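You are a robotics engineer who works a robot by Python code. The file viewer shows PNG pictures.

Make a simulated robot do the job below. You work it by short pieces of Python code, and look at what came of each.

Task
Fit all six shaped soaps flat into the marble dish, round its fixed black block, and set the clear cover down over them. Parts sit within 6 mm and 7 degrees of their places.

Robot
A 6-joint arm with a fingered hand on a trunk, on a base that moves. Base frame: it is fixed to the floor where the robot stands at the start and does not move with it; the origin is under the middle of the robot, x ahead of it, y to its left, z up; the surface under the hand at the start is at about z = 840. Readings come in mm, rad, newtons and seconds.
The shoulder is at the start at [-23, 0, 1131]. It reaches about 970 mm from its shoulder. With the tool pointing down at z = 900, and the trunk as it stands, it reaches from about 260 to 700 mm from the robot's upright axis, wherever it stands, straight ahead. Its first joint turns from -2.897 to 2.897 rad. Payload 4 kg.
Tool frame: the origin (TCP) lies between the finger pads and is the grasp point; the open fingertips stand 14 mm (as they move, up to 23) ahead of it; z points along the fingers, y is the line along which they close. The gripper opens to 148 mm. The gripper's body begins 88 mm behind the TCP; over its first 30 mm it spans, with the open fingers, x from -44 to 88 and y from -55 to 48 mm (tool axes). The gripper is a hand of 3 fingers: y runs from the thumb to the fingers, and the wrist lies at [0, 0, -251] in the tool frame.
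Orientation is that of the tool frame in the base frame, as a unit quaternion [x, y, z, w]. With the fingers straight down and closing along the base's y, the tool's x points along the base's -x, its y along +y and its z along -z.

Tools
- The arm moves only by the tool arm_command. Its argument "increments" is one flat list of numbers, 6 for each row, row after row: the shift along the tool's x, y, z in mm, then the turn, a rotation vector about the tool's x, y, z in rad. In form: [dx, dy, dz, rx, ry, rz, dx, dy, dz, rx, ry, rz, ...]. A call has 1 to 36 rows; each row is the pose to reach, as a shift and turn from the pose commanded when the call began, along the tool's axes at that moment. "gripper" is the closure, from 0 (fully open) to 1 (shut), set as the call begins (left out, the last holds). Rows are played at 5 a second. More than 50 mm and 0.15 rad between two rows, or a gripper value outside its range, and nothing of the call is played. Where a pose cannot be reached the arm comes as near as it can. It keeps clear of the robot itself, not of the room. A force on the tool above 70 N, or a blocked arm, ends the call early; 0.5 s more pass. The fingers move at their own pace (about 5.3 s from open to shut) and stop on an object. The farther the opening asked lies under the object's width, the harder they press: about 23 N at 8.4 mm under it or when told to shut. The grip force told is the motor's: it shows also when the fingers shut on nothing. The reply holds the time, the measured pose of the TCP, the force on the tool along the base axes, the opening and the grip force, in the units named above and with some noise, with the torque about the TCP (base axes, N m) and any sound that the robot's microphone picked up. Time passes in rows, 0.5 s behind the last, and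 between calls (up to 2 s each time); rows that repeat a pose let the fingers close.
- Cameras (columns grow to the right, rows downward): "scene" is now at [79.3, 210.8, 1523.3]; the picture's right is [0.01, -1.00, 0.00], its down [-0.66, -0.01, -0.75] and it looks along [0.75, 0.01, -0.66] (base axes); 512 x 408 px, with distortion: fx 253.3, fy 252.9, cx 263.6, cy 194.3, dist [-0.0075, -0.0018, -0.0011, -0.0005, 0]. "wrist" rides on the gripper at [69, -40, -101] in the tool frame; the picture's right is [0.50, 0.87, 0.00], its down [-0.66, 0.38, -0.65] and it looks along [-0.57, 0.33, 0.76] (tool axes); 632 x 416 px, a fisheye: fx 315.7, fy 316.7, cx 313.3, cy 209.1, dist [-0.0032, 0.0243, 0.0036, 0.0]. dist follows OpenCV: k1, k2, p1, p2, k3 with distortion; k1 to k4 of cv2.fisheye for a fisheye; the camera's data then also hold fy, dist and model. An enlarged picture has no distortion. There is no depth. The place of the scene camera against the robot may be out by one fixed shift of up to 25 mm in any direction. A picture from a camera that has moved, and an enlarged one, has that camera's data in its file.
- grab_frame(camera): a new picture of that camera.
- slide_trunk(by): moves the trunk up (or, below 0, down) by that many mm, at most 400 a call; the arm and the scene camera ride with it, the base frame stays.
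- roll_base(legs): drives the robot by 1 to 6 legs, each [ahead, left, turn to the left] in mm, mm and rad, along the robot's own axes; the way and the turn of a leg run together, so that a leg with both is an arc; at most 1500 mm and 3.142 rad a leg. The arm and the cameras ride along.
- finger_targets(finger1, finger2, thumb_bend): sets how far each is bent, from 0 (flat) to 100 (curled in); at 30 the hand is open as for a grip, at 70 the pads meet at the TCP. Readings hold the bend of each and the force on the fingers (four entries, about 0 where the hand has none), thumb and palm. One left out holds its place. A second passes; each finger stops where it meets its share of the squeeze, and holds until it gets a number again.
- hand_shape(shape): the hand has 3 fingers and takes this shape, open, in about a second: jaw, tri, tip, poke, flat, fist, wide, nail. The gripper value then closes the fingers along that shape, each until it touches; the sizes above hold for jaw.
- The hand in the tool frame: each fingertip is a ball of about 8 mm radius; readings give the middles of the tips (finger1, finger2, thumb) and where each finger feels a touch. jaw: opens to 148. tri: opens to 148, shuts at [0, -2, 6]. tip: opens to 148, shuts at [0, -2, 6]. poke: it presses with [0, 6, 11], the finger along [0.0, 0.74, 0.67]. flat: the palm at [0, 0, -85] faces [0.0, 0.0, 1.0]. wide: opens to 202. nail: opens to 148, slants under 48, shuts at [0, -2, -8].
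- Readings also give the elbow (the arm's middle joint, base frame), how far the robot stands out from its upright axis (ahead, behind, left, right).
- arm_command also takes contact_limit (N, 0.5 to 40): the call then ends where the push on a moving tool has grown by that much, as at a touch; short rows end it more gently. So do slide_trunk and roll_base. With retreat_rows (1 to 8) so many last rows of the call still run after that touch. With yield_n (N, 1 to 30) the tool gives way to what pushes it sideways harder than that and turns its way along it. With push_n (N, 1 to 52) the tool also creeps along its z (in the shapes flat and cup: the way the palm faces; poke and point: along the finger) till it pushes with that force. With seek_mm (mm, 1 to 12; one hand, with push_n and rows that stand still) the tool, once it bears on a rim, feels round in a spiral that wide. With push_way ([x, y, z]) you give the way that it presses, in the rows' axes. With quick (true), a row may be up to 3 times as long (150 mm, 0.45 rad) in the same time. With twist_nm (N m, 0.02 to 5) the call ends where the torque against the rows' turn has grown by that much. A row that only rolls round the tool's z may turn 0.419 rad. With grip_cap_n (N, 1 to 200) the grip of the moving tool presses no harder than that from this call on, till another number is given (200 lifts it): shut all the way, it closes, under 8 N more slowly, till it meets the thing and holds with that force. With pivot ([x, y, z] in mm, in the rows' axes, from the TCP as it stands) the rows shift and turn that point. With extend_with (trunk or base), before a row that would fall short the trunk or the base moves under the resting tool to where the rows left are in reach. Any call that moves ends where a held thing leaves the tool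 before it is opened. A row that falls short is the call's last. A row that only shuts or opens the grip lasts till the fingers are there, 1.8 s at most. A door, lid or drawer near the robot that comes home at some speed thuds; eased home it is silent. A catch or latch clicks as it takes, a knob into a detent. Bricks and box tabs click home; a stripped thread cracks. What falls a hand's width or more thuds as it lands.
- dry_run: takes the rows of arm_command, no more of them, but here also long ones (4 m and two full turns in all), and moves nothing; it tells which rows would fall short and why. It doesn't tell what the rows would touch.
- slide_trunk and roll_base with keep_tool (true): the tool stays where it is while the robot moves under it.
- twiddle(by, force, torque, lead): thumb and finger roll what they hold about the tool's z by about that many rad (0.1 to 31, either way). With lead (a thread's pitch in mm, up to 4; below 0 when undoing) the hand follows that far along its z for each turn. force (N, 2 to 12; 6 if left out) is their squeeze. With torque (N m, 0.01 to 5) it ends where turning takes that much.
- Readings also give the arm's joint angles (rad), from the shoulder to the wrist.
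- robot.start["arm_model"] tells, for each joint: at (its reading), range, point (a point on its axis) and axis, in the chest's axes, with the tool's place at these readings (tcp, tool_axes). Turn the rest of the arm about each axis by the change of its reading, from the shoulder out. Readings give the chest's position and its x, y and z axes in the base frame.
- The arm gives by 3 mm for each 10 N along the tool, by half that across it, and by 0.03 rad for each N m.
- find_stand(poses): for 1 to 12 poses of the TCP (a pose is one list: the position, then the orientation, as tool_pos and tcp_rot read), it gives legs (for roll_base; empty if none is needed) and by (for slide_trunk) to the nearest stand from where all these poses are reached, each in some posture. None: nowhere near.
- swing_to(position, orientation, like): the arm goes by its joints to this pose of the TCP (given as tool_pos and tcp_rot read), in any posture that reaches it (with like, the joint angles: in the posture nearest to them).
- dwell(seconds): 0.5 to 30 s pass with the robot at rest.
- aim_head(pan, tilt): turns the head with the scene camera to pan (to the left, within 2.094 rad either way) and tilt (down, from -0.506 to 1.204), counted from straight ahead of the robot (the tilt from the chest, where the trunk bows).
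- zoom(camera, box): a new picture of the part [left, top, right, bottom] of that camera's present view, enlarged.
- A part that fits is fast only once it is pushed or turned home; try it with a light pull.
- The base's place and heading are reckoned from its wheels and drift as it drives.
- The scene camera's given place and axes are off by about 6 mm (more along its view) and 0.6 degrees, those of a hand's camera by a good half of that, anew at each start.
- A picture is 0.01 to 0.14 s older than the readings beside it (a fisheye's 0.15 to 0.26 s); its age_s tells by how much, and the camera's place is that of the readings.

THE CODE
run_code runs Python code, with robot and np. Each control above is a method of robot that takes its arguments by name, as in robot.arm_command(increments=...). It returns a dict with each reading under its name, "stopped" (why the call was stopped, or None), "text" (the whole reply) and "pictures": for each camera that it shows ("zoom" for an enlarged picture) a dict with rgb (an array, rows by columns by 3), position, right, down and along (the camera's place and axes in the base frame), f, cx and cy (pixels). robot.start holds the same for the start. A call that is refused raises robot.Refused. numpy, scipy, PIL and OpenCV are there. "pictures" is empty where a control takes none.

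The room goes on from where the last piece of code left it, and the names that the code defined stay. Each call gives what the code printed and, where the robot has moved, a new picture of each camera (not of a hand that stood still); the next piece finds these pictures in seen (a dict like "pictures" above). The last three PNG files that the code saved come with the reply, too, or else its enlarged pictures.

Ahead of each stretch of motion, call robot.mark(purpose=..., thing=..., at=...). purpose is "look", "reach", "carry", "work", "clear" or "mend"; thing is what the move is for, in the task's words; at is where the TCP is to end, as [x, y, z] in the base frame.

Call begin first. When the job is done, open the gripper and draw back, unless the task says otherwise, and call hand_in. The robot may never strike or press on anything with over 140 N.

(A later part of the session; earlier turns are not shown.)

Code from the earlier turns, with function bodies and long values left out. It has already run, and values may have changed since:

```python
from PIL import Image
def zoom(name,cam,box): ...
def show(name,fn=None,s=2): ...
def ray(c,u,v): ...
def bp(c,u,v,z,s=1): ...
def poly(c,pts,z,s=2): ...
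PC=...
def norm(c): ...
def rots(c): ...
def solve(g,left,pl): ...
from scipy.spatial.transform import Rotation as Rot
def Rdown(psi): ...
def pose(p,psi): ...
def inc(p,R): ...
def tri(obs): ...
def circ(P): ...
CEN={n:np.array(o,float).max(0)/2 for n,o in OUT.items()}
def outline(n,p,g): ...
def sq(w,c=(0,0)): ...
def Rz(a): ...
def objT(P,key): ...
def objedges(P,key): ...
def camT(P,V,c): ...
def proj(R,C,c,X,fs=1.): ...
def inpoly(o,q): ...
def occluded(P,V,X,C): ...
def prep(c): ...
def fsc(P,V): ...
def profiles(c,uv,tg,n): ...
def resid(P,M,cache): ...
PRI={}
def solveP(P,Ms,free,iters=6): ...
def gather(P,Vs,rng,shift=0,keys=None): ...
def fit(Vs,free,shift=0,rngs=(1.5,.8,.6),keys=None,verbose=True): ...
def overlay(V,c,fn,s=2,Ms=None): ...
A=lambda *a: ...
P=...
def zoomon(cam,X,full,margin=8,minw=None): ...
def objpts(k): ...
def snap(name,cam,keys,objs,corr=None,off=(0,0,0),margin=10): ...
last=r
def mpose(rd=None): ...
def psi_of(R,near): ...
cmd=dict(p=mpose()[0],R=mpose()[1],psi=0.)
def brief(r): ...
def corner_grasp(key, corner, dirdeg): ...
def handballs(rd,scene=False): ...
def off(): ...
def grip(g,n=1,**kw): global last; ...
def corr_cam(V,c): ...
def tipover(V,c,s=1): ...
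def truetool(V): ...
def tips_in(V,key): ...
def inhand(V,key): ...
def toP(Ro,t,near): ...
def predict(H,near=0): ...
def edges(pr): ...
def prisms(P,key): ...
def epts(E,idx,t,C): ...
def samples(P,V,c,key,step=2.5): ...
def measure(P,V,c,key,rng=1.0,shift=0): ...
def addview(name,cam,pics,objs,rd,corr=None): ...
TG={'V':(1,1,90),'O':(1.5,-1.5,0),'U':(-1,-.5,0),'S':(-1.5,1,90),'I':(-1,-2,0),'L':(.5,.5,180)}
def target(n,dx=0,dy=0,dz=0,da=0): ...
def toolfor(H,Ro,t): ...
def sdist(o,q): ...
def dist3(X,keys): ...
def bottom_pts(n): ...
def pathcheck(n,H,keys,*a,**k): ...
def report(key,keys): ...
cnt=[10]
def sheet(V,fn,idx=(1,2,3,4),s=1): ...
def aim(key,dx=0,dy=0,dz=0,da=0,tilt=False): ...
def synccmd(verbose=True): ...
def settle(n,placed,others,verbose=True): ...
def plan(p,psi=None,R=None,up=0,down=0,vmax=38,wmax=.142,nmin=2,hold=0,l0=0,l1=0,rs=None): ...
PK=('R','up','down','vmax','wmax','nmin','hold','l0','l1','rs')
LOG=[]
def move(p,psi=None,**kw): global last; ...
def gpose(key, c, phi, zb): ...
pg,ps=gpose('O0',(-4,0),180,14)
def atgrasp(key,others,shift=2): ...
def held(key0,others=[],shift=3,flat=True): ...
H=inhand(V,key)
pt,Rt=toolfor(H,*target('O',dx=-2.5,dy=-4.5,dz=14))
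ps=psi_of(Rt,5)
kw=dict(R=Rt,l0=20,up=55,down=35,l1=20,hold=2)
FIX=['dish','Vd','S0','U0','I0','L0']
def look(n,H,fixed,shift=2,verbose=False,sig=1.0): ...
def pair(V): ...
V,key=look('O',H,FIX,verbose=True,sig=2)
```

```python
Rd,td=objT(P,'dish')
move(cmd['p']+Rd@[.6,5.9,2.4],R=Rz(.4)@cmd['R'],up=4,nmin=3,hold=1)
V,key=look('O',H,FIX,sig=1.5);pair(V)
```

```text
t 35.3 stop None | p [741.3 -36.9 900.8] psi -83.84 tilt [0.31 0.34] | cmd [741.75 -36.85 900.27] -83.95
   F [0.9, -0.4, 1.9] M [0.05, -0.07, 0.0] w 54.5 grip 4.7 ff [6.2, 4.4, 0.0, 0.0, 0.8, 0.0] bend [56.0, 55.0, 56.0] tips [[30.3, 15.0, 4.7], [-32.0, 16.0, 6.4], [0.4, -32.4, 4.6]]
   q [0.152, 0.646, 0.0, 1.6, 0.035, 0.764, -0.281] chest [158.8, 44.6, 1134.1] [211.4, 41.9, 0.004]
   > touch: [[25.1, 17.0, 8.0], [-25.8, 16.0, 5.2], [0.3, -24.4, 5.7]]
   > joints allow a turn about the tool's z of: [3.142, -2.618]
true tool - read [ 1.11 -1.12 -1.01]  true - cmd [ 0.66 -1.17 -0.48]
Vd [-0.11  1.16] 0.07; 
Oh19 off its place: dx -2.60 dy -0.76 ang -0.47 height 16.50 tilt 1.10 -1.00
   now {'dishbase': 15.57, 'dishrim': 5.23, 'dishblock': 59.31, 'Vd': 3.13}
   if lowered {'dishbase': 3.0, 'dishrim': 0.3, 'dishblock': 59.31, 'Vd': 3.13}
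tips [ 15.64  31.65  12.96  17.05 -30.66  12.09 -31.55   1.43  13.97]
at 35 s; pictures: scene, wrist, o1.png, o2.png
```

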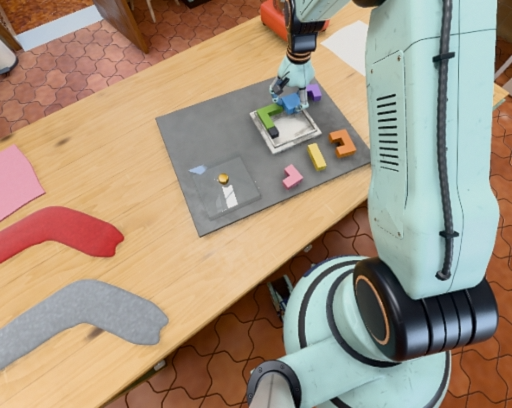

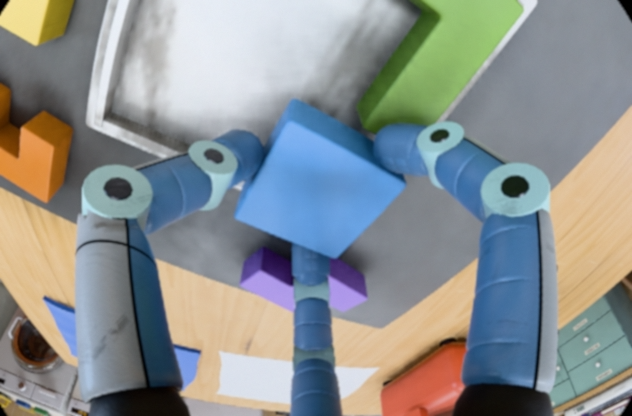

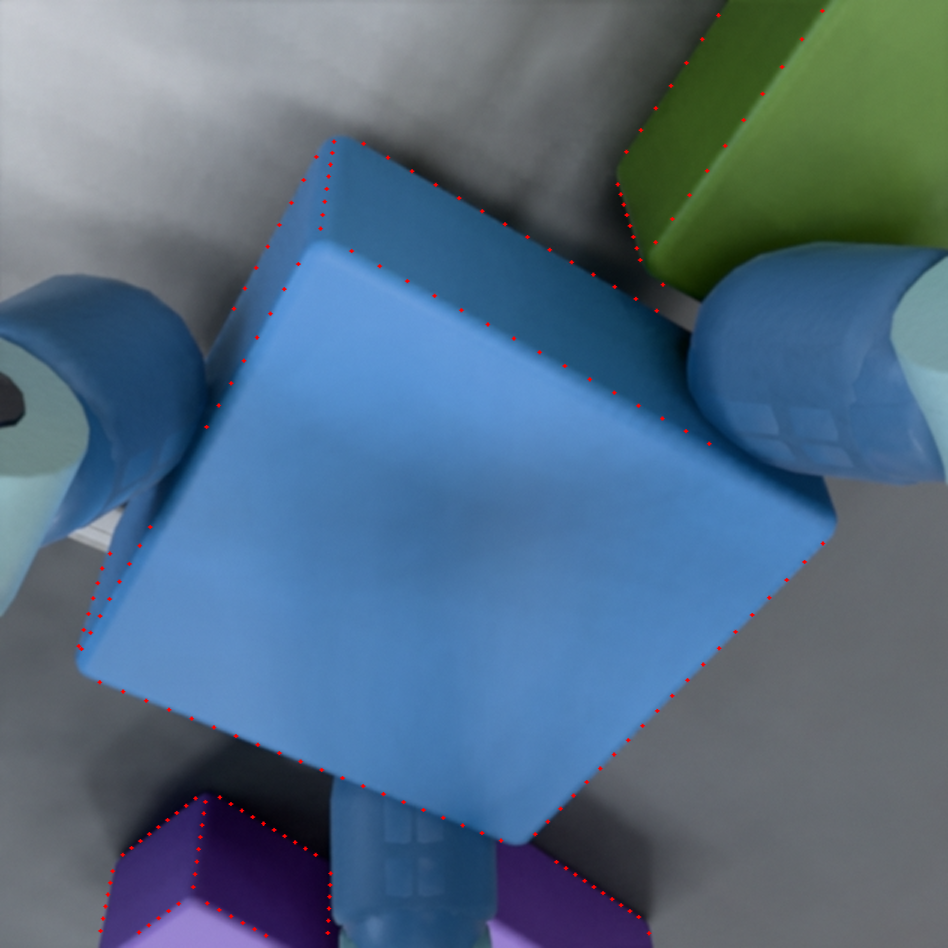

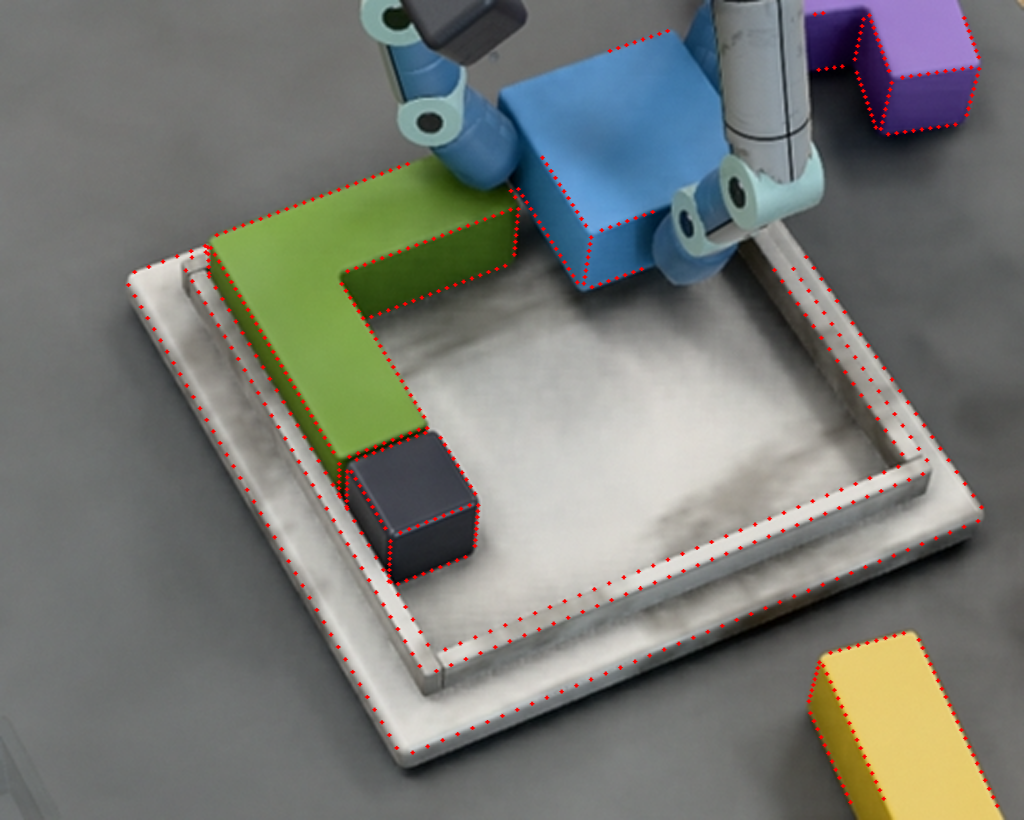

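```python
move(cmd['p']+Rd@[0,1.2,1.0],nmin=1,hold=1)
V,key=look('O',H,FIX,sig=1.5);pair(V)
```

```text
t 35.8 stop None | p [741.2 -36.4 901.6] psi -84.00 tilt [0.23 0.26] | cmd [741.62 -35.66 901.27] -83.95
   F [0.9, 0.1, 0.0] M [0.0, 0.03, -0.01] w 54.8 grip 5.1 ff [3.6, 4.0, 0.2, 0.0, 0.7, 0.0] bend [55.0, 55.0, 56.0] tips [[30.3, 15.0, 4.7], [-31.9, 15.8, 4.8], [0.4, -32.4, 4.6]]
   q [0.15, 0.646, 0.0, 1.599, 0.033, 0.768, -0.278] chest [158.9, 44.5, 1134.1] [211.4, 41.8, 0.004]
   > touch: [[25.6, 15.3, 4.9], [-25.9, 16.2, 4.8], [-0.5, -24.7, 5.4]]
   > joints allow a turn about the tool's z of: [3.142, -2.618]
true tool - read [ 0.12 -0.31 -1.19]  true - cmd [-0.3  -1.05 -0.86]
Vd [0.01 0.96] -0.00; 
Oh20 off its place: dx -2.57 dy 1.89 ang 0.39 height 16.83 tilt 0.79 -0.80
   now {'dishbase': 16.12, 'dishrim': 6.46, 'dishblock': 57.11, 'Vd': 0.05}
   if lowered {'dishbase': 3.0, 'dishrim': 2.98, 'dishblock': 57.11, 'Vd': 0.05}
tips [ 15.02  30.15  13.45  15.42 -32.06  13.89 -32.57   0.55  14.25]
at 36 s; pictures: scene, wrist, o1.png, o2.png
```

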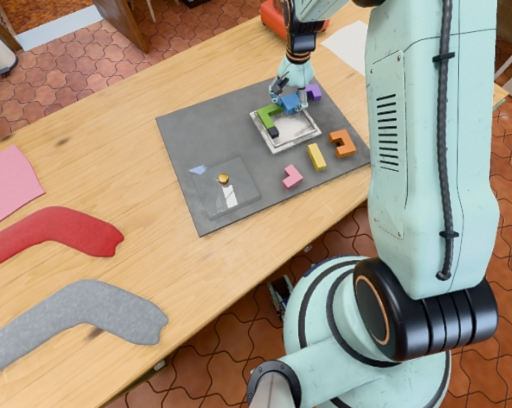

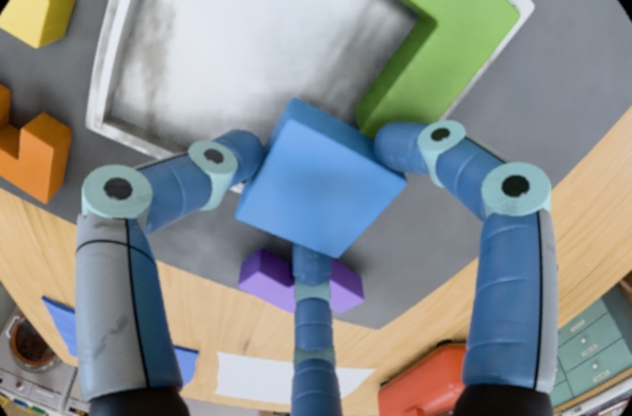

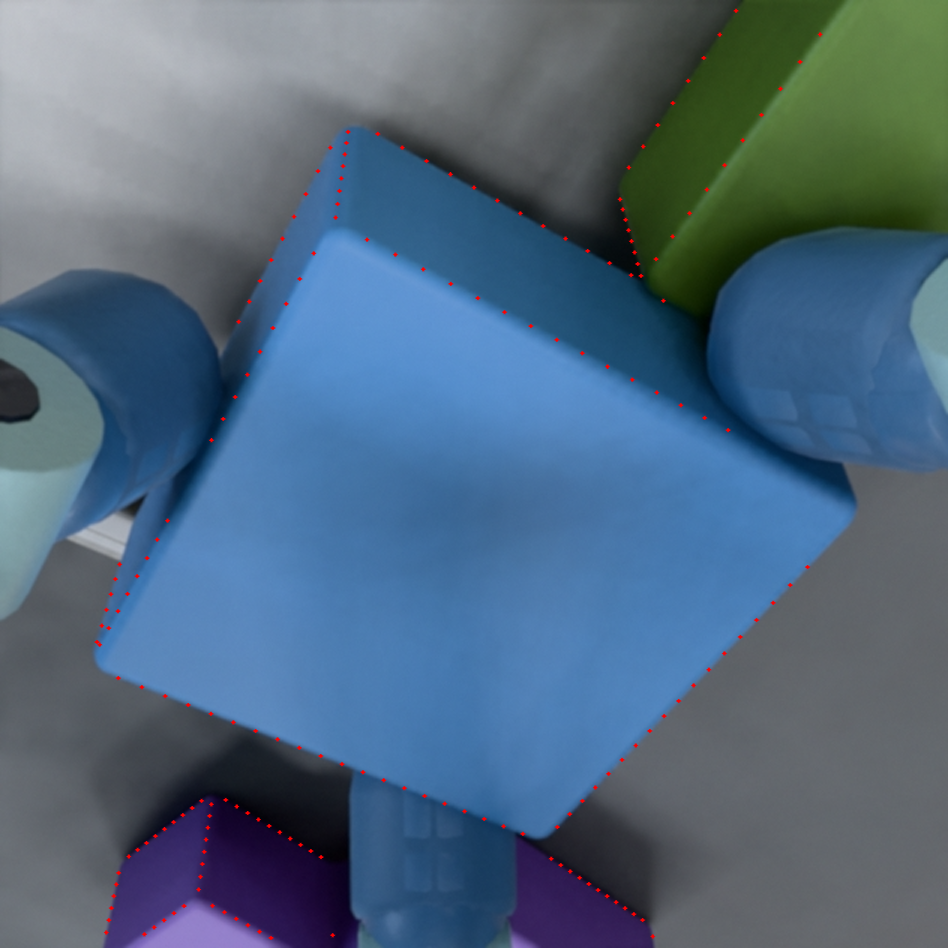

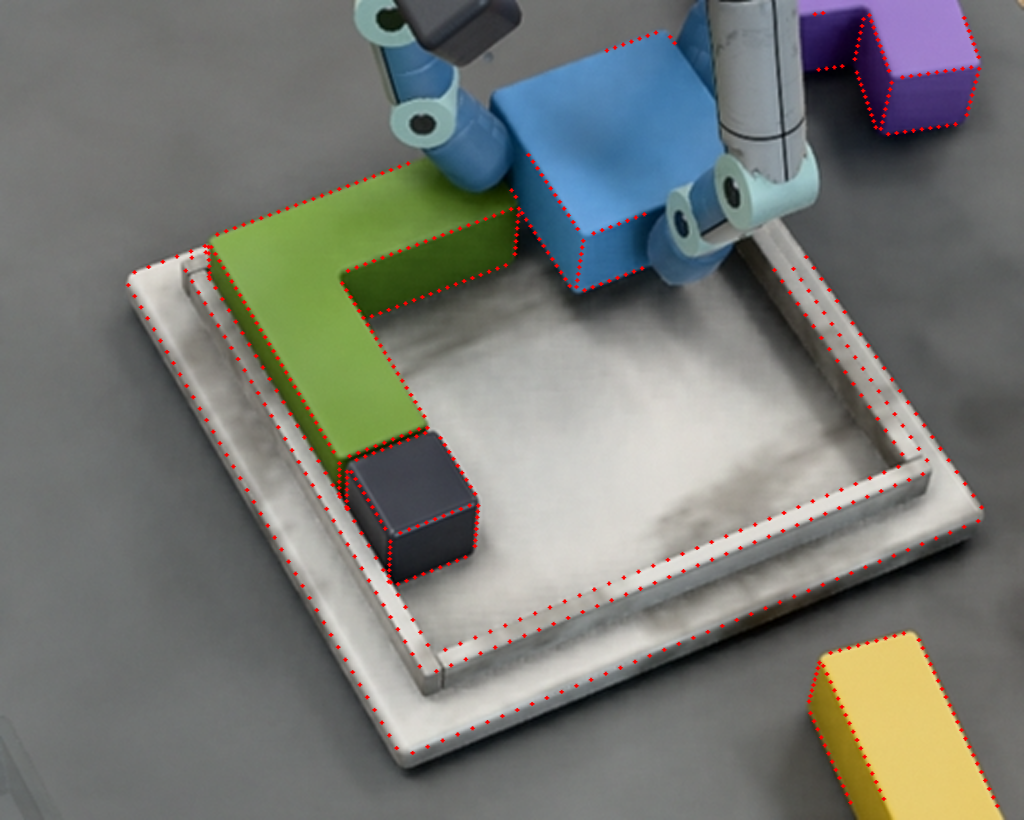

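```python
H=inhand(V,key);TG['O']=(1.5,-1.5,90)
pt,Rt=toolfor(H,*target('O',dx=-1.5,dy=-1.0,dz=14));ps=psi_of(Rt,5);print(pt,ps,np.degrees(Rt[:2,2]))
kw=dict(R=Rt,l0=10,up=5,down=5,l1=13,hold=1)
pathcheck('O',H,['dish','Vd','S0'],pt,ps,**kw)
def tipsat(n,H,keys,**k):
    p,R=toolfor(H,*target(n,**k));T=np.array(last['fingertips'])@R.T+p;Rd,td=objT(P,'dish')
    for t in T:print('  tip in dish',Rd.T@(t-td)-[0,0,P['hf'][0]],dist3(t[None],keys))
tipsat('O',H,['dish','Vd','S0'],dx=-1.5,dy=1,dz=5)
```

```text
[743.07 -39.29 897.58] 5.536314433947098 [ 0.55 -0.48]
16 rows; piece {'dishbase': 14.0, 'dishrim': 3.62, 'dishblock': 56.39, 'Vd': -0.99, 'S0': 44.13} tip centres {'dishbase': 27.45, 'dishrim': 17.49, 'dishblock': 64.16, 'Vd': 10.55, 'S0': 51.25}
  tip in dish [  7.36 -22.98  18.45] {'dishbase': 18.45, 'dishrim': 43.45, 'dishblock': 66.13, 'Vd': 34.23, 'S0': 109.55}
  tip in dish [ 69.56 -22.58  18.89] {'dishbase': 18.89, 'dishrim': 8.49, 'dishblock': 103.98, 'Vd': 12.23, 'S0': 85.23}
  tip in dish [ 36.95 -70.57  19.25] {'dishbase': 19.25, 'dishrim': 8.87, 'dishblock': 121.35, 'Vd': 59.16, 'S0': 55.02}
at 36 s; pictures: none, as the robot has not moved
```

```python
robot.mark(purpose='mend',thing='blue square soap',at=[float(x) for x in pt])
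move(pt,ps,**kw)
V,key=look('O',H,FIX,sig=1.5);pair(V)
```

```text
t 39.2 stop None | p [742.8 -39.3 896. ] psi 5.39 tilt [ 0.48 -0.55] | cmd [743.07 -39.29 897.58] 5.54
   F [0.0, -0.5, -0.6] M [0.02, -0.01, 0.01] w 54.8 grip 5.2 ff [4.2, 4.3, 0.1, 0.1, 0.6, 0.0] bend [55.0, 55.0, 56.0] tips [[30.3, 15.0, 4.7], [-31.3, 15.7, 5.5], [0.4, -32.4, 4.6]]
   q [0.15, 0.654, 0.0, 1.595, 0.014, 0.754, -1.82] chest [158.9, 44.4, 1134.1] [211.4, 41.8, 0.004]
   > touch: [[25.4, 16.4, 4.8], [-25.4, 16.4, 4.4], [0.7, -25.2, 4.5]]
   > joints allow a turn about the tool's z of: [4.712, -1.047]
true tool - read [0.32 1.05 1.64]  true - cmd [0.05 1.04 0.06]
Vd [-0.04  0.99] 0.08; 
Oh21 off its place: dx -1.71 dy -0.57 ang -1.01 height 13.85 tilt 0.45 -1.07
   now {'dishbase': 13.17, 'dishrim': 3.01, 'dishblock': 59.41, 'Vd': 2.78}
   if lowered {'dishbase': 3.0, 'dishrim': 0.25, 'dishblock': 59.41, 'Vd': 2.78}
tips [ 15.31  29.75  14.12  16.47 -31.83  12.65 -31.85  -0.53  14.72]
at 39 s; pictures: scene, wrist, o1.png, o2.png
```

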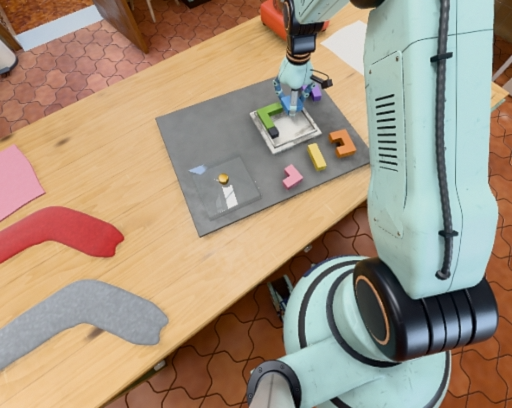

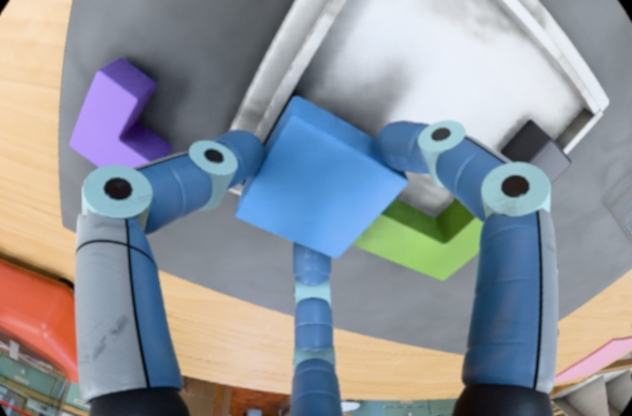

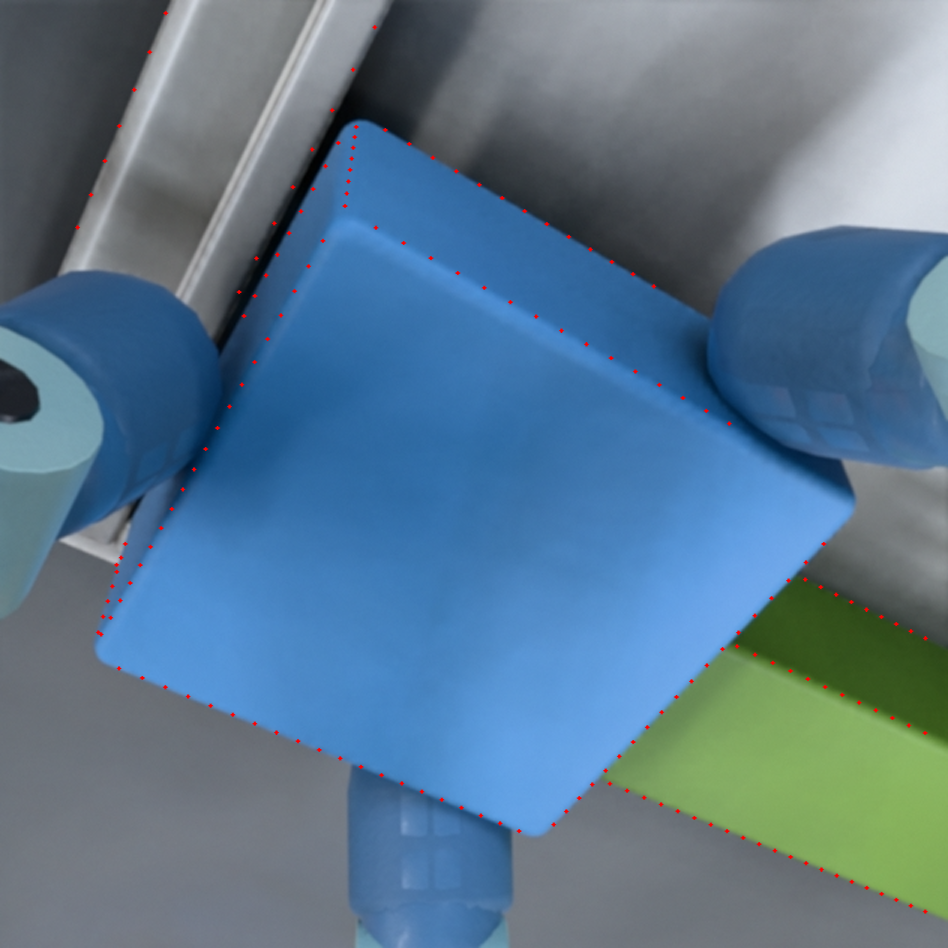

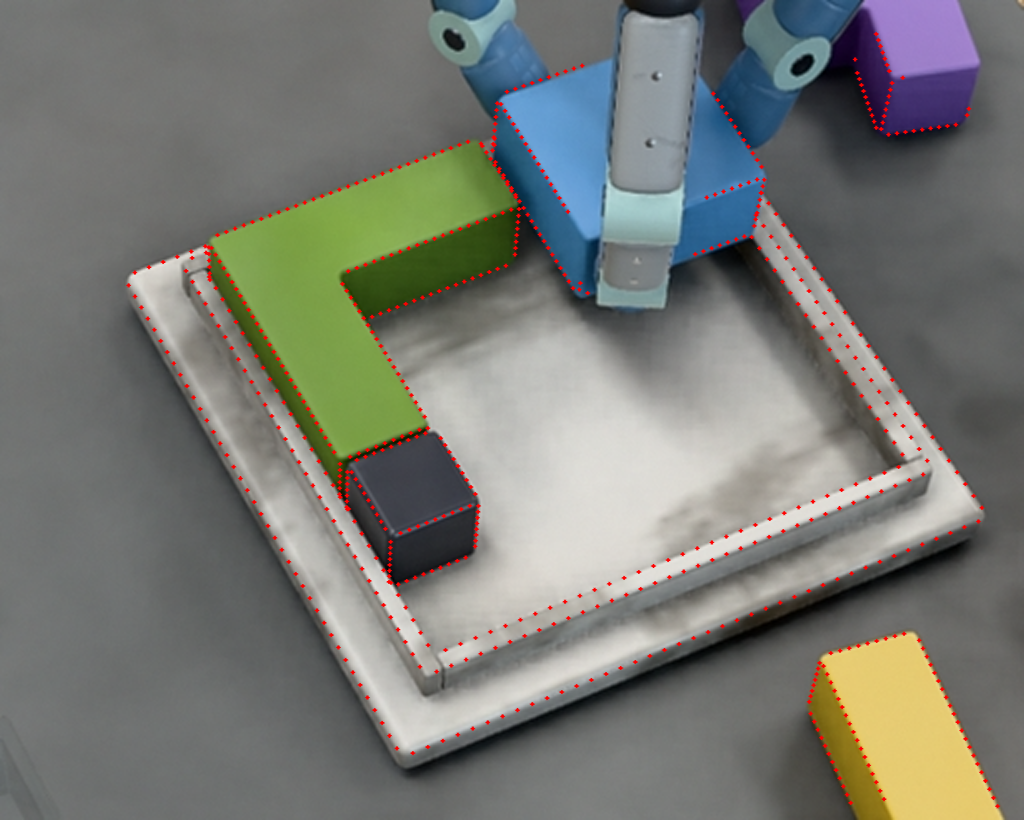

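```python
H=inhand(V,key)
robot.mark(purpose='carry',thing='blue square soap',at=[float(x) for x in toolfor(H,*target('O',dz=5))[0]])
p_,R_=aim(key,dx=-1.2,dy=1.6,dz=6,tilt=True)
move(p_,R=R_,l1=6,vmax=2.5,hold=1,contact_limit=4)
V,key=look('O',H,FIX,sig=1.5);pair(V)
```

```text
t 40.3 stop None | p [744.1 -37.3 889.3] psi 6.31 tilt [ 0.05 -0.92] | cmd [743.66 -36.92 889.74] 6.55
   F [0.2, 0.2, -0.8] M [-0.02, -0.03, -0.02] w 54.5 grip 4.9 ff [3.7, 3.7, 0.0, 0.1, 0.7, 0.0] bend [55.0, 56.0, 56.0] tips [[32.0, 16.3, 6.0], [-31.3, 15.7, 5.5], [0.4, -32.4, 4.6]]
   q [0.141, 0.672, 0.0, 1.587, 0.002, 0.756, -1.822] chest [158.9, 44.5, 1134.1] [211.4, 41.8, 0.004]
   > touch: [[26.1, 16.1, 6.4], [-24.9, 15.8, 5.0], [-0.4, -24.6, 5.5]]
   > joints allow a turn about the tool's z of: [4.712, -1.047]
true tool - read [ 1.67 -0.05  1.31]  true - cmd [ 2.1  -0.44  0.87]
Vd [-0.01  0.97] 0.06; 
Oh22 off its place: dx -0.42 dy 0.86 ang -0.21 height 6.69 tilt 0.25 -0.57
   now {'dishbase': 6.33, 'dishrim': 1.59, 'dishblock': 58.86, 'Vd': 1.28}
   if lowered {'dishbase': 3.0, 'dishrim': 1.59, 'dishblock': 58.86, 'Vd': 1.28}
tips [ 15.67  30.19  12.87  15.6  -33.12  12.75 -32.73  -1.84  14.91]
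at 40 s; pictures: scene, wrist, o1.png, o2.png
```

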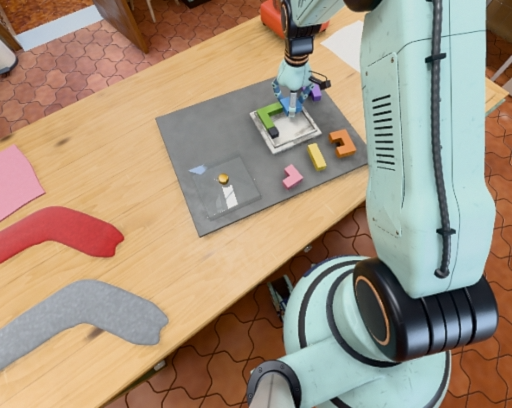

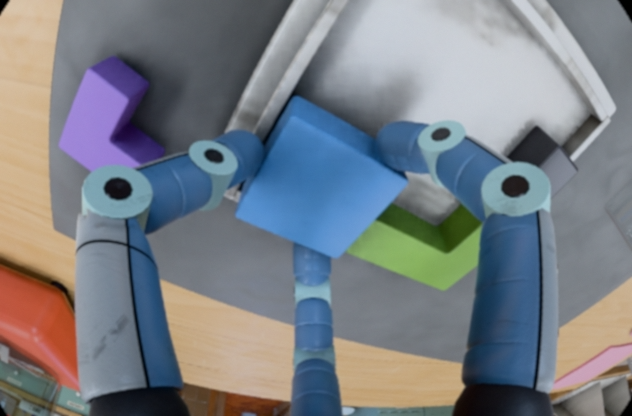

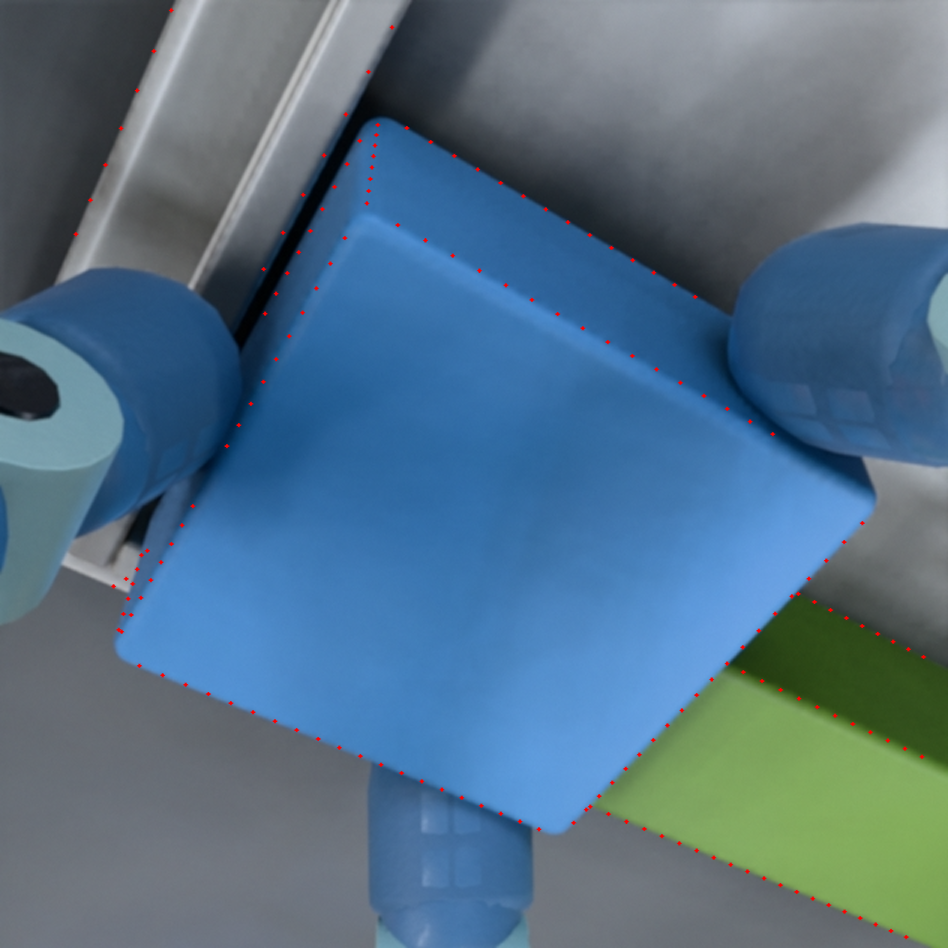

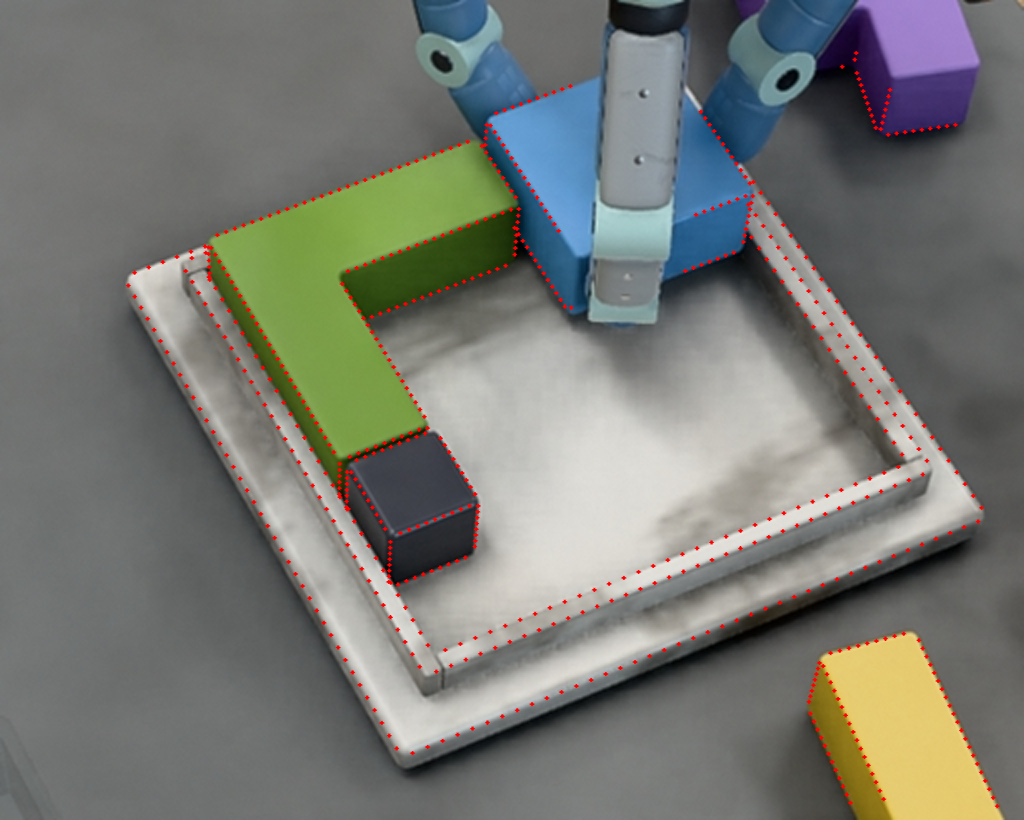

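```python
move(cmd['p']+Rd@[2.8,-4.0,-.7],nmin=2)
robot.mark(purpose='clear',thing='blue square soap',at=[float(cmd['p'][0]),float(cmd['p'][1]),915.])
grip(1-68/148)
V,S=settle('O',['Vd'],['S0','U0','I0','L0'],verbose=False);V['S']=S;pair(V)
```

```text
t 41.1 stop None | p [746.5 -40.4 890.1] psi 6.42 tilt [-0.18 -0.93] | cmd [746.86 -40.61 889.04] 6.55
   F [-0.8, 1.6, 1.0] M [0.0, -0.01, -0.02] w 54.3 grip 4.7 ff [4.3, 3.8, 0.0, 0.1, 0.2, 0.0] bend [55.0, 55.0, 56.0] tips [[31.9, 17.0, 5.9], [-31.4, 17.1, 5.7], [0.2, -30.8, 4.3]]
   q [0.147, 0.681, 0.0, 1.569, 0.003, 0.764, -1.829] chest [158.7, 44.6, 1134.1] [211.4, 41.9, 0.004]
   > touch: [[25.9, 16.8, 5.8], [-25.0, 17.0, 5.6], [0.0, -23.7, 5.0]]
   > joints allow a turn about the tool's z of: [4.712, -1.047]
t 42.1 stop None | p [747.  -40.9 890.1] psi 6.42 tilt [-0.06 -0.92] | cmd [746.86 -40.61 889.04] 6.55
   F [0.5, 0.3, 0.0] M [-0.01, 0.01, -0.01] w 68.2 grip 0.1 ff [0.0, 0.0, 0.0, 0.0, 0.1, 0.0] bend [52.0, 52.0, 52.0] tips [[35.9, 20.0, 5.9], [-36.9, 21.3, 5.2], [-0.7, -41.4, 6.4]]
   q [0.147, 0.681, 0.0, 1.569, 0.003, 0.764, -1.827] chest [158.9, 44.4, 1134.1] [211.4, 41.8, 0.004]
   > mean force: [-0.52, 0.63, 0.17]
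   > joints allow a turn about the tool's z of: [4.712, -1.047]
Vd off its place: dx 0.08 dy 0.94 ang 0.03 height 0.00 tilt 0.00 0.00
   now {'dishbase': 0.0, 'dishrim': 0.3, 'dishblock': 1.34, 'Od': 1.54}
   if lowered {'dishbase': 3.0, 'dishrim': 0.3, 'dishblock': 1.34, 'Od': 1.54}
Od off its place: dx 0.82 dy 0.56 ang -0.03 height 0.00 tilt 0.00 0.00
   now {'dishbase': 0.0, 'dishrim': 0.43, 'dishblock': 59.74, 'Vd': 1.54}
   if lowered {'dishbase': 3.0, 'dishrim': 0.43, 'dishblock': 59.74, 'Vd': 1.54}
at 42 s; pictures: scene, wrist, o1.png, o2.png
```

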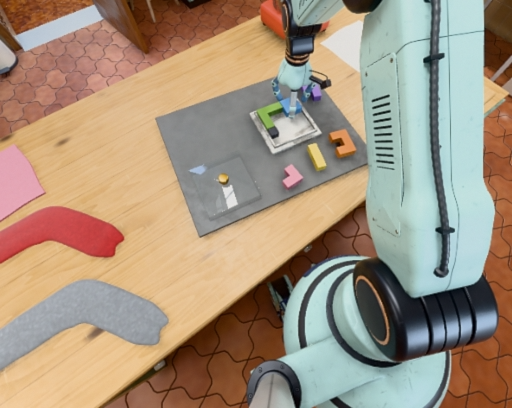

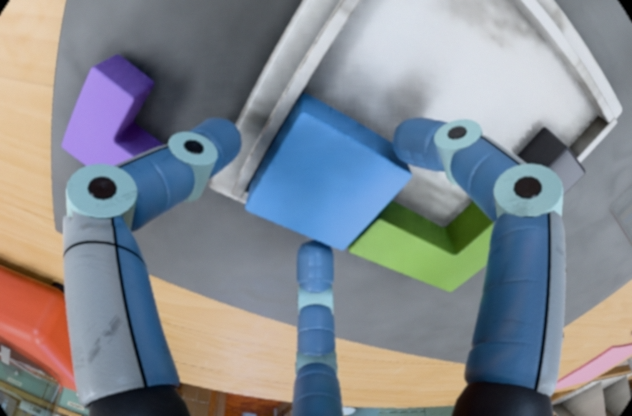

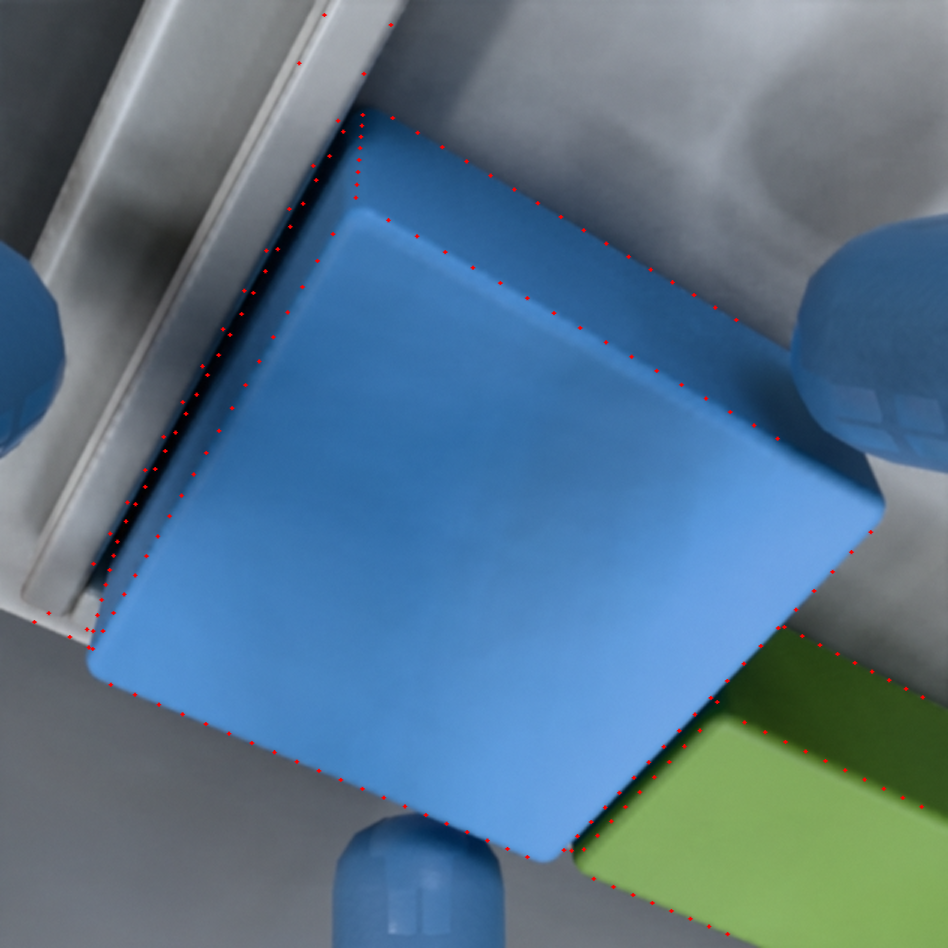

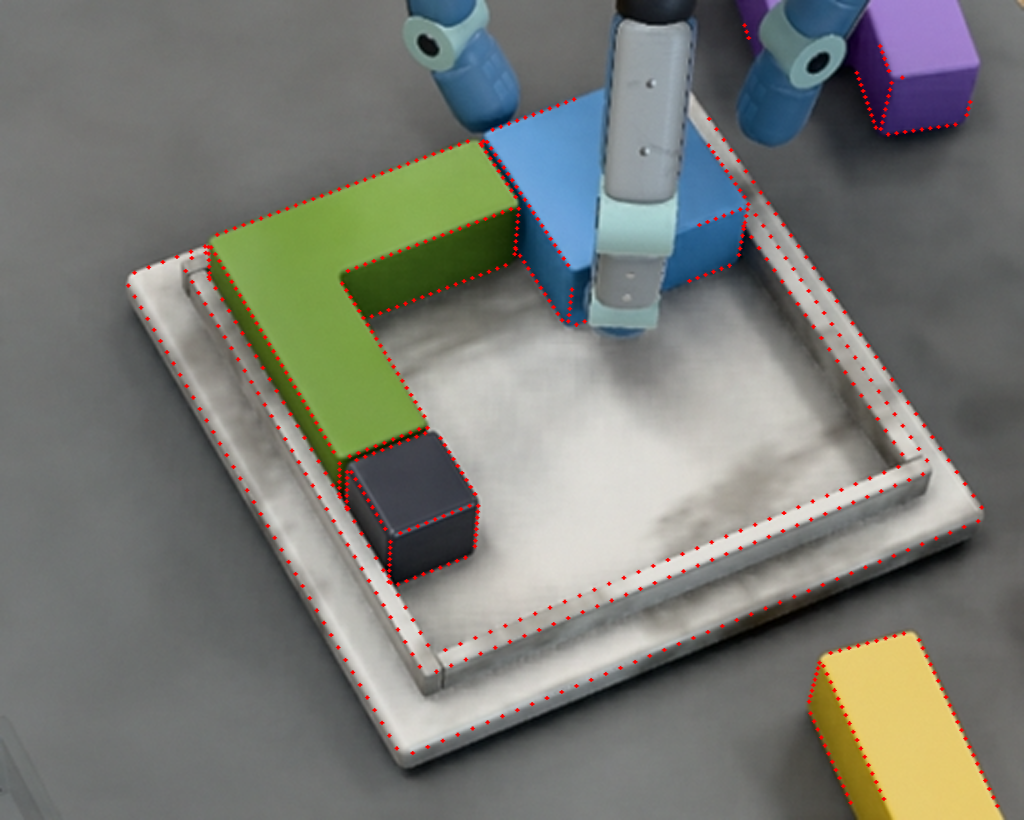

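```python
RT=6.5
def offset_pts(n,step=.5):
    o=outline(n,P['p'][0],P['g'][0]);N=len(o);e=np.roll(o,-1,0)-o;L=np.linalg.norm(e,axis=1);e/=L[:,None];nr=np.c_[e[:,1],-e[:,0]]
    ep=np.roll(e,1,0);cv=(ep[:,0]*e[:,1]-ep[:,1]*e[:,0])>0;out=[]
    for i in range(N):
        a=0 if cv[i] else RT;b=L[i] if cv[(i+1)%N] else L[i]-RT
        for s in np.arange(a,b+1e-6,step):out.append((*(o[i]+e[i]*s+nr[i]*RT),*nr[i],min(s if cv[i] else 99,L[i]-s if cv[(i+1)%N] else 99),0))
        if not cv[i]:m=nr[i]+nr[i-1];out.append((*(o[i]+m*RT),*(m/2**.5),99,45))
    return o,np.array(out)
def search(n,placed,tol=1.0,amax=62,mmin=5):
    o,Q=offset_pts(n);com=(np.array(PC[n]).mean(0)+.5-CEN[n])*P['p'][0];Rt,tt=target(n);res=[]
    obs=[(pr['o']@pr['R'][:2,:2].T+pr['t'][:2]-tt[:2])@Rt[:2,:2] for pr in [prisms(P,'dish')[3]]+[prisms(P,k)[0] for k in placed]]
    Q=Q[Q[:,4]>=mmin];from scipy.spatial import cKDTree
    T=cKDTree(Q[:,:2]);R60=Rz(60)[:2,:2]
    for i in range(len(Q)):
        C=Q[i,:2]+(Q[:,:2]-Q[i,:2])@R60.T;d,k=T.query(C)
        for j in np.nonzero((d<tol)&(np.linalg.norm(Q[:,:2]-Q[i,:2],axis=1)>25))[0]:
            q=Q[[i,j,k[j]]];c=q[:,:2].mean(0);u=q[:,:2]-c;r=np.linalg.norm(u,axis=1);u/=r[:,None]
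            an=np.maximum(0,np.degrees(np.arccos(np.clip((u*q[:,2:4]).sum(1),-1,1)))-q[:,5])
            if an.max()>amax:continue
            sc=sdist(o,q[:,:2]+u*8).min()
            X=np.concatenate([q[:,:2]+u*s for s in (0,4,8)]);cl=min(sdist(b,X).min() for b in obs)
            w=np.linalg.solve(np.r_[q[:,:2].T,np.ones((1,3))],np.r_[com,1])
            res.append(dict(c=c,r=r.mean(),az=np.degrees(np.arctan2(u[:,1],u[:,0]))%360,an=an,m=q[:,4].min(),self=sc,cl=cl,w=w,q=q[:,:2]))
    return res
def showg(res,key,k=10):
    seen_=[]
    for g in sorted(res,key=key):
        s=np.r_[g['c'],g['az'].min()%120/2,g['r']]
        if any(np.abs(s-t).max()<4 for t in seen_):continue
        seen_.append(s);print('c',g['c'],'r %.1f'%g['r'],'az',g['az'].round(),'ang',g['an'].round(),'margin %.1f self %.1f clear %.1f'%(g['m'],g['self'],g['cl']),'w',g['w'],g['q'].round().tolist())
        if len(seen_)>=k:break
def nominal(n):
    Rt,tt=target(n);P[n+'dn']=A(tt[0],tt[1],P['dish'][2]+TG[n][2]);return n+'dn'
print(outline('S',26,1.15).tolist())
rs=search('S',['Vd','Od']);showg([g for g in rs if g['self']>8],lambda g:g['an'].max(),14)
print(outline('U',26,1.15).tolist())
ru=search('U',['Vd','Od',nominal('S')]);showg([g for g in ru if g['self']>8],lambda g:g['an'].max(),14)
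```

```text
[[-38.425, -25.425], [12.425, -25.425], [12.425, 0.575], [38.425, 0.575], [38.425, 25.425], [-12.425, 25.425], [-12.425, -0.575], [-38.425, -0.575]]
c [ -4.81 -10.64] r 23.6 az [  5. 127. 246.] ang [ 5. 53. 24.] margin 17.0 self 8.3 clear -7.3 w [ 0.5  0.5 -0. ] [[19.0, -8.0], [-19.0, 8.0], [-14.0, -32.0]]
c [ 4.81 10.64] r 23.6 az [185. 307.  66.] ang [ 5. 53. 24.] margin 17.0 self 8.3 clear -10.0 w [0.5 0.5 0. ] [[-19.0, 8.0], [19.0, -8.0], [14.0, 32.0]]
c [ -6.47 -10.64] r 25.1 az [120. 239. 359.] ang [60. 31.  1.] margin 14.5 self 10.5 clear -10.3 w [ 0.5 -0.   0.5] [[-19.0, 11.0], [-19.0, -32.0], [19.0, -11.0]]
c [ 6.81 10.47] r 25.5 az [298.  58. 178.] ang [62. 32.  2.] margin 13.5 self 10.3 clear -7.1 w [0.49 0.01 0.5 ] [[19.0, -12.0], [20.0, 32.0], [-19.0, 11.0]]
[[-38.425, -25.425], [38.425, -25.425], [38.425, 25.425], [13.575, 25.425], [13.575, -0.575], [-13.575, -0.575], [-13.575, 25.425], [-38.425, 25.425]]
c [-23.14 -10.19] r 22.6 az [166. 285.  45.] ang [14. 15.  0.] margin 20.8 self 12.1 clear -11.0 w [-0.27  0.3   0.97] [[-45.0, -5.0], [-17.0, -32.0], [-7.0, 6.0]]
c [ 23.03 -10.14] r 22.6 az [ 15. 135. 255.] ang [15.  0. 15.] margin 21.0 self 12.1 clear -11.0 w [-0.27  0.97  0.3 ] [[45.0, -4.0], [7.0, 6.0], [17.0, -32.0]]
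c [7.47 4.19] r 38.1 az [252.  13. 133.] ang [18. 13. 43.] margin 5.0 self 12.3 clear -11.2 w [0.49 0.18 0.33] [[-4.0, -32.0], [45.0, 13.0], [-19.0, 32.0]]
c [-7.47  4.31] r 38.2 az [ 46. 167. 287.] ang [44. 13. 17.] margin 5.3 self 12.3 clear 6.5 w [0.33 0.18 0.49] [[19.0, 32.0], [-45.0, 13.0], [4.0, -32.0]]
c [23.53 -8.48] r 23.4 az [ 23. 142. 263.] ang [23. 52.  7.] margin 17.8 self 11.4 clear -10.3 w [-0.23  0.97  0.26] [[45.0, 1.0], [5.0, 6.0], [21.0, -32.0]]
c [ 21.53 -10.64] r 23.4 az [247.   7. 128.] ang [23.  7. 52.] margin 17.5 self 11.4 clear -10.3 w [ 0.36 -0.24  0.88] [[13.0, -32.0], [45.0, -8.0], [7.0, 8.0]]
c [-22.59  -8.53] r 23.9 az [ 37. 158. 278.] ang [53. 22.  8.] margin 19.0 self 10.6 clear -9.5 w [ 0.93 -0.18  0.25] [[-3.0, 6.0], [-45.0, 0.0], [-19.0, -32.0]]
c [-21.31 -10.03] r 23.8 az [293.  53. 173.] ang [23. 53.  7.] margin 16.5 self 11.3 clear -10.1 w [ 0.37  0.86 -0.23] [[-12.0, -32.0], [-7.0, 9.0], [-45.0, -7.0]]
c [ -5.42 -19.31] r 25.0 az [210. 330.  90.] ang [60. 60.  0.] margin 11.5 self 8.2 clear -7.0 w [-0.01  0.24  0.77] [[-27.0, -32.0], [16.0, -32.0], [-5.0, 6.0]]
c [ -0.92 -19.31] r 25.0 az [210. 330.  90.] ang [60. 60.  0.] margin 16.0 self 10.5 clear -11.5 w [0.09 0.13 0.77] [[-22.0, -32.0], [21.0, -32.0], [-1.0, 6.0]]
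c [  3.08 -19.31] r 25.0 az [210. 330.  90.] ang [60. 60.  0.] margin 13.8 self 10.5 clear -9.3 w [0.18 0.04 0.77] [[-18.0, -32.0], [25.0, -32.0], [3.0, 6.0]]
c [ 19.53 -10.64] r 25.1 az [120. 239. 359.] ang [60. 31.  1.] margin 14.5 self 10.5 clear -11.0 w [ 0.77  0.41 -0.18] [[7.0, 11.0], [7.0, -32.0], [45.0, -11.0]]
c [23.36 -6.48] r 25.2 az [ 31. 150. 270.] ang [31. 60.  0.] margin 14.8 self 8.2 clear -7.3 w [-0.15  0.93  0.22] [[45.0, 7.0], [2.0, 6.0], [24.0, -32.0]]
c [-23.59  -6.36] r 25.4 az [268.  29. 148.] ang [ 2. 61. 32.] margin 14.0 self 8.0 clear -7.3 w [ 0.22  0.93 -0.15] [[-24.0, -32.0], [-1.0, 6.0], [-45.0, 7.0]]
at 42 s; pictures: none, as the robot has not moved
```

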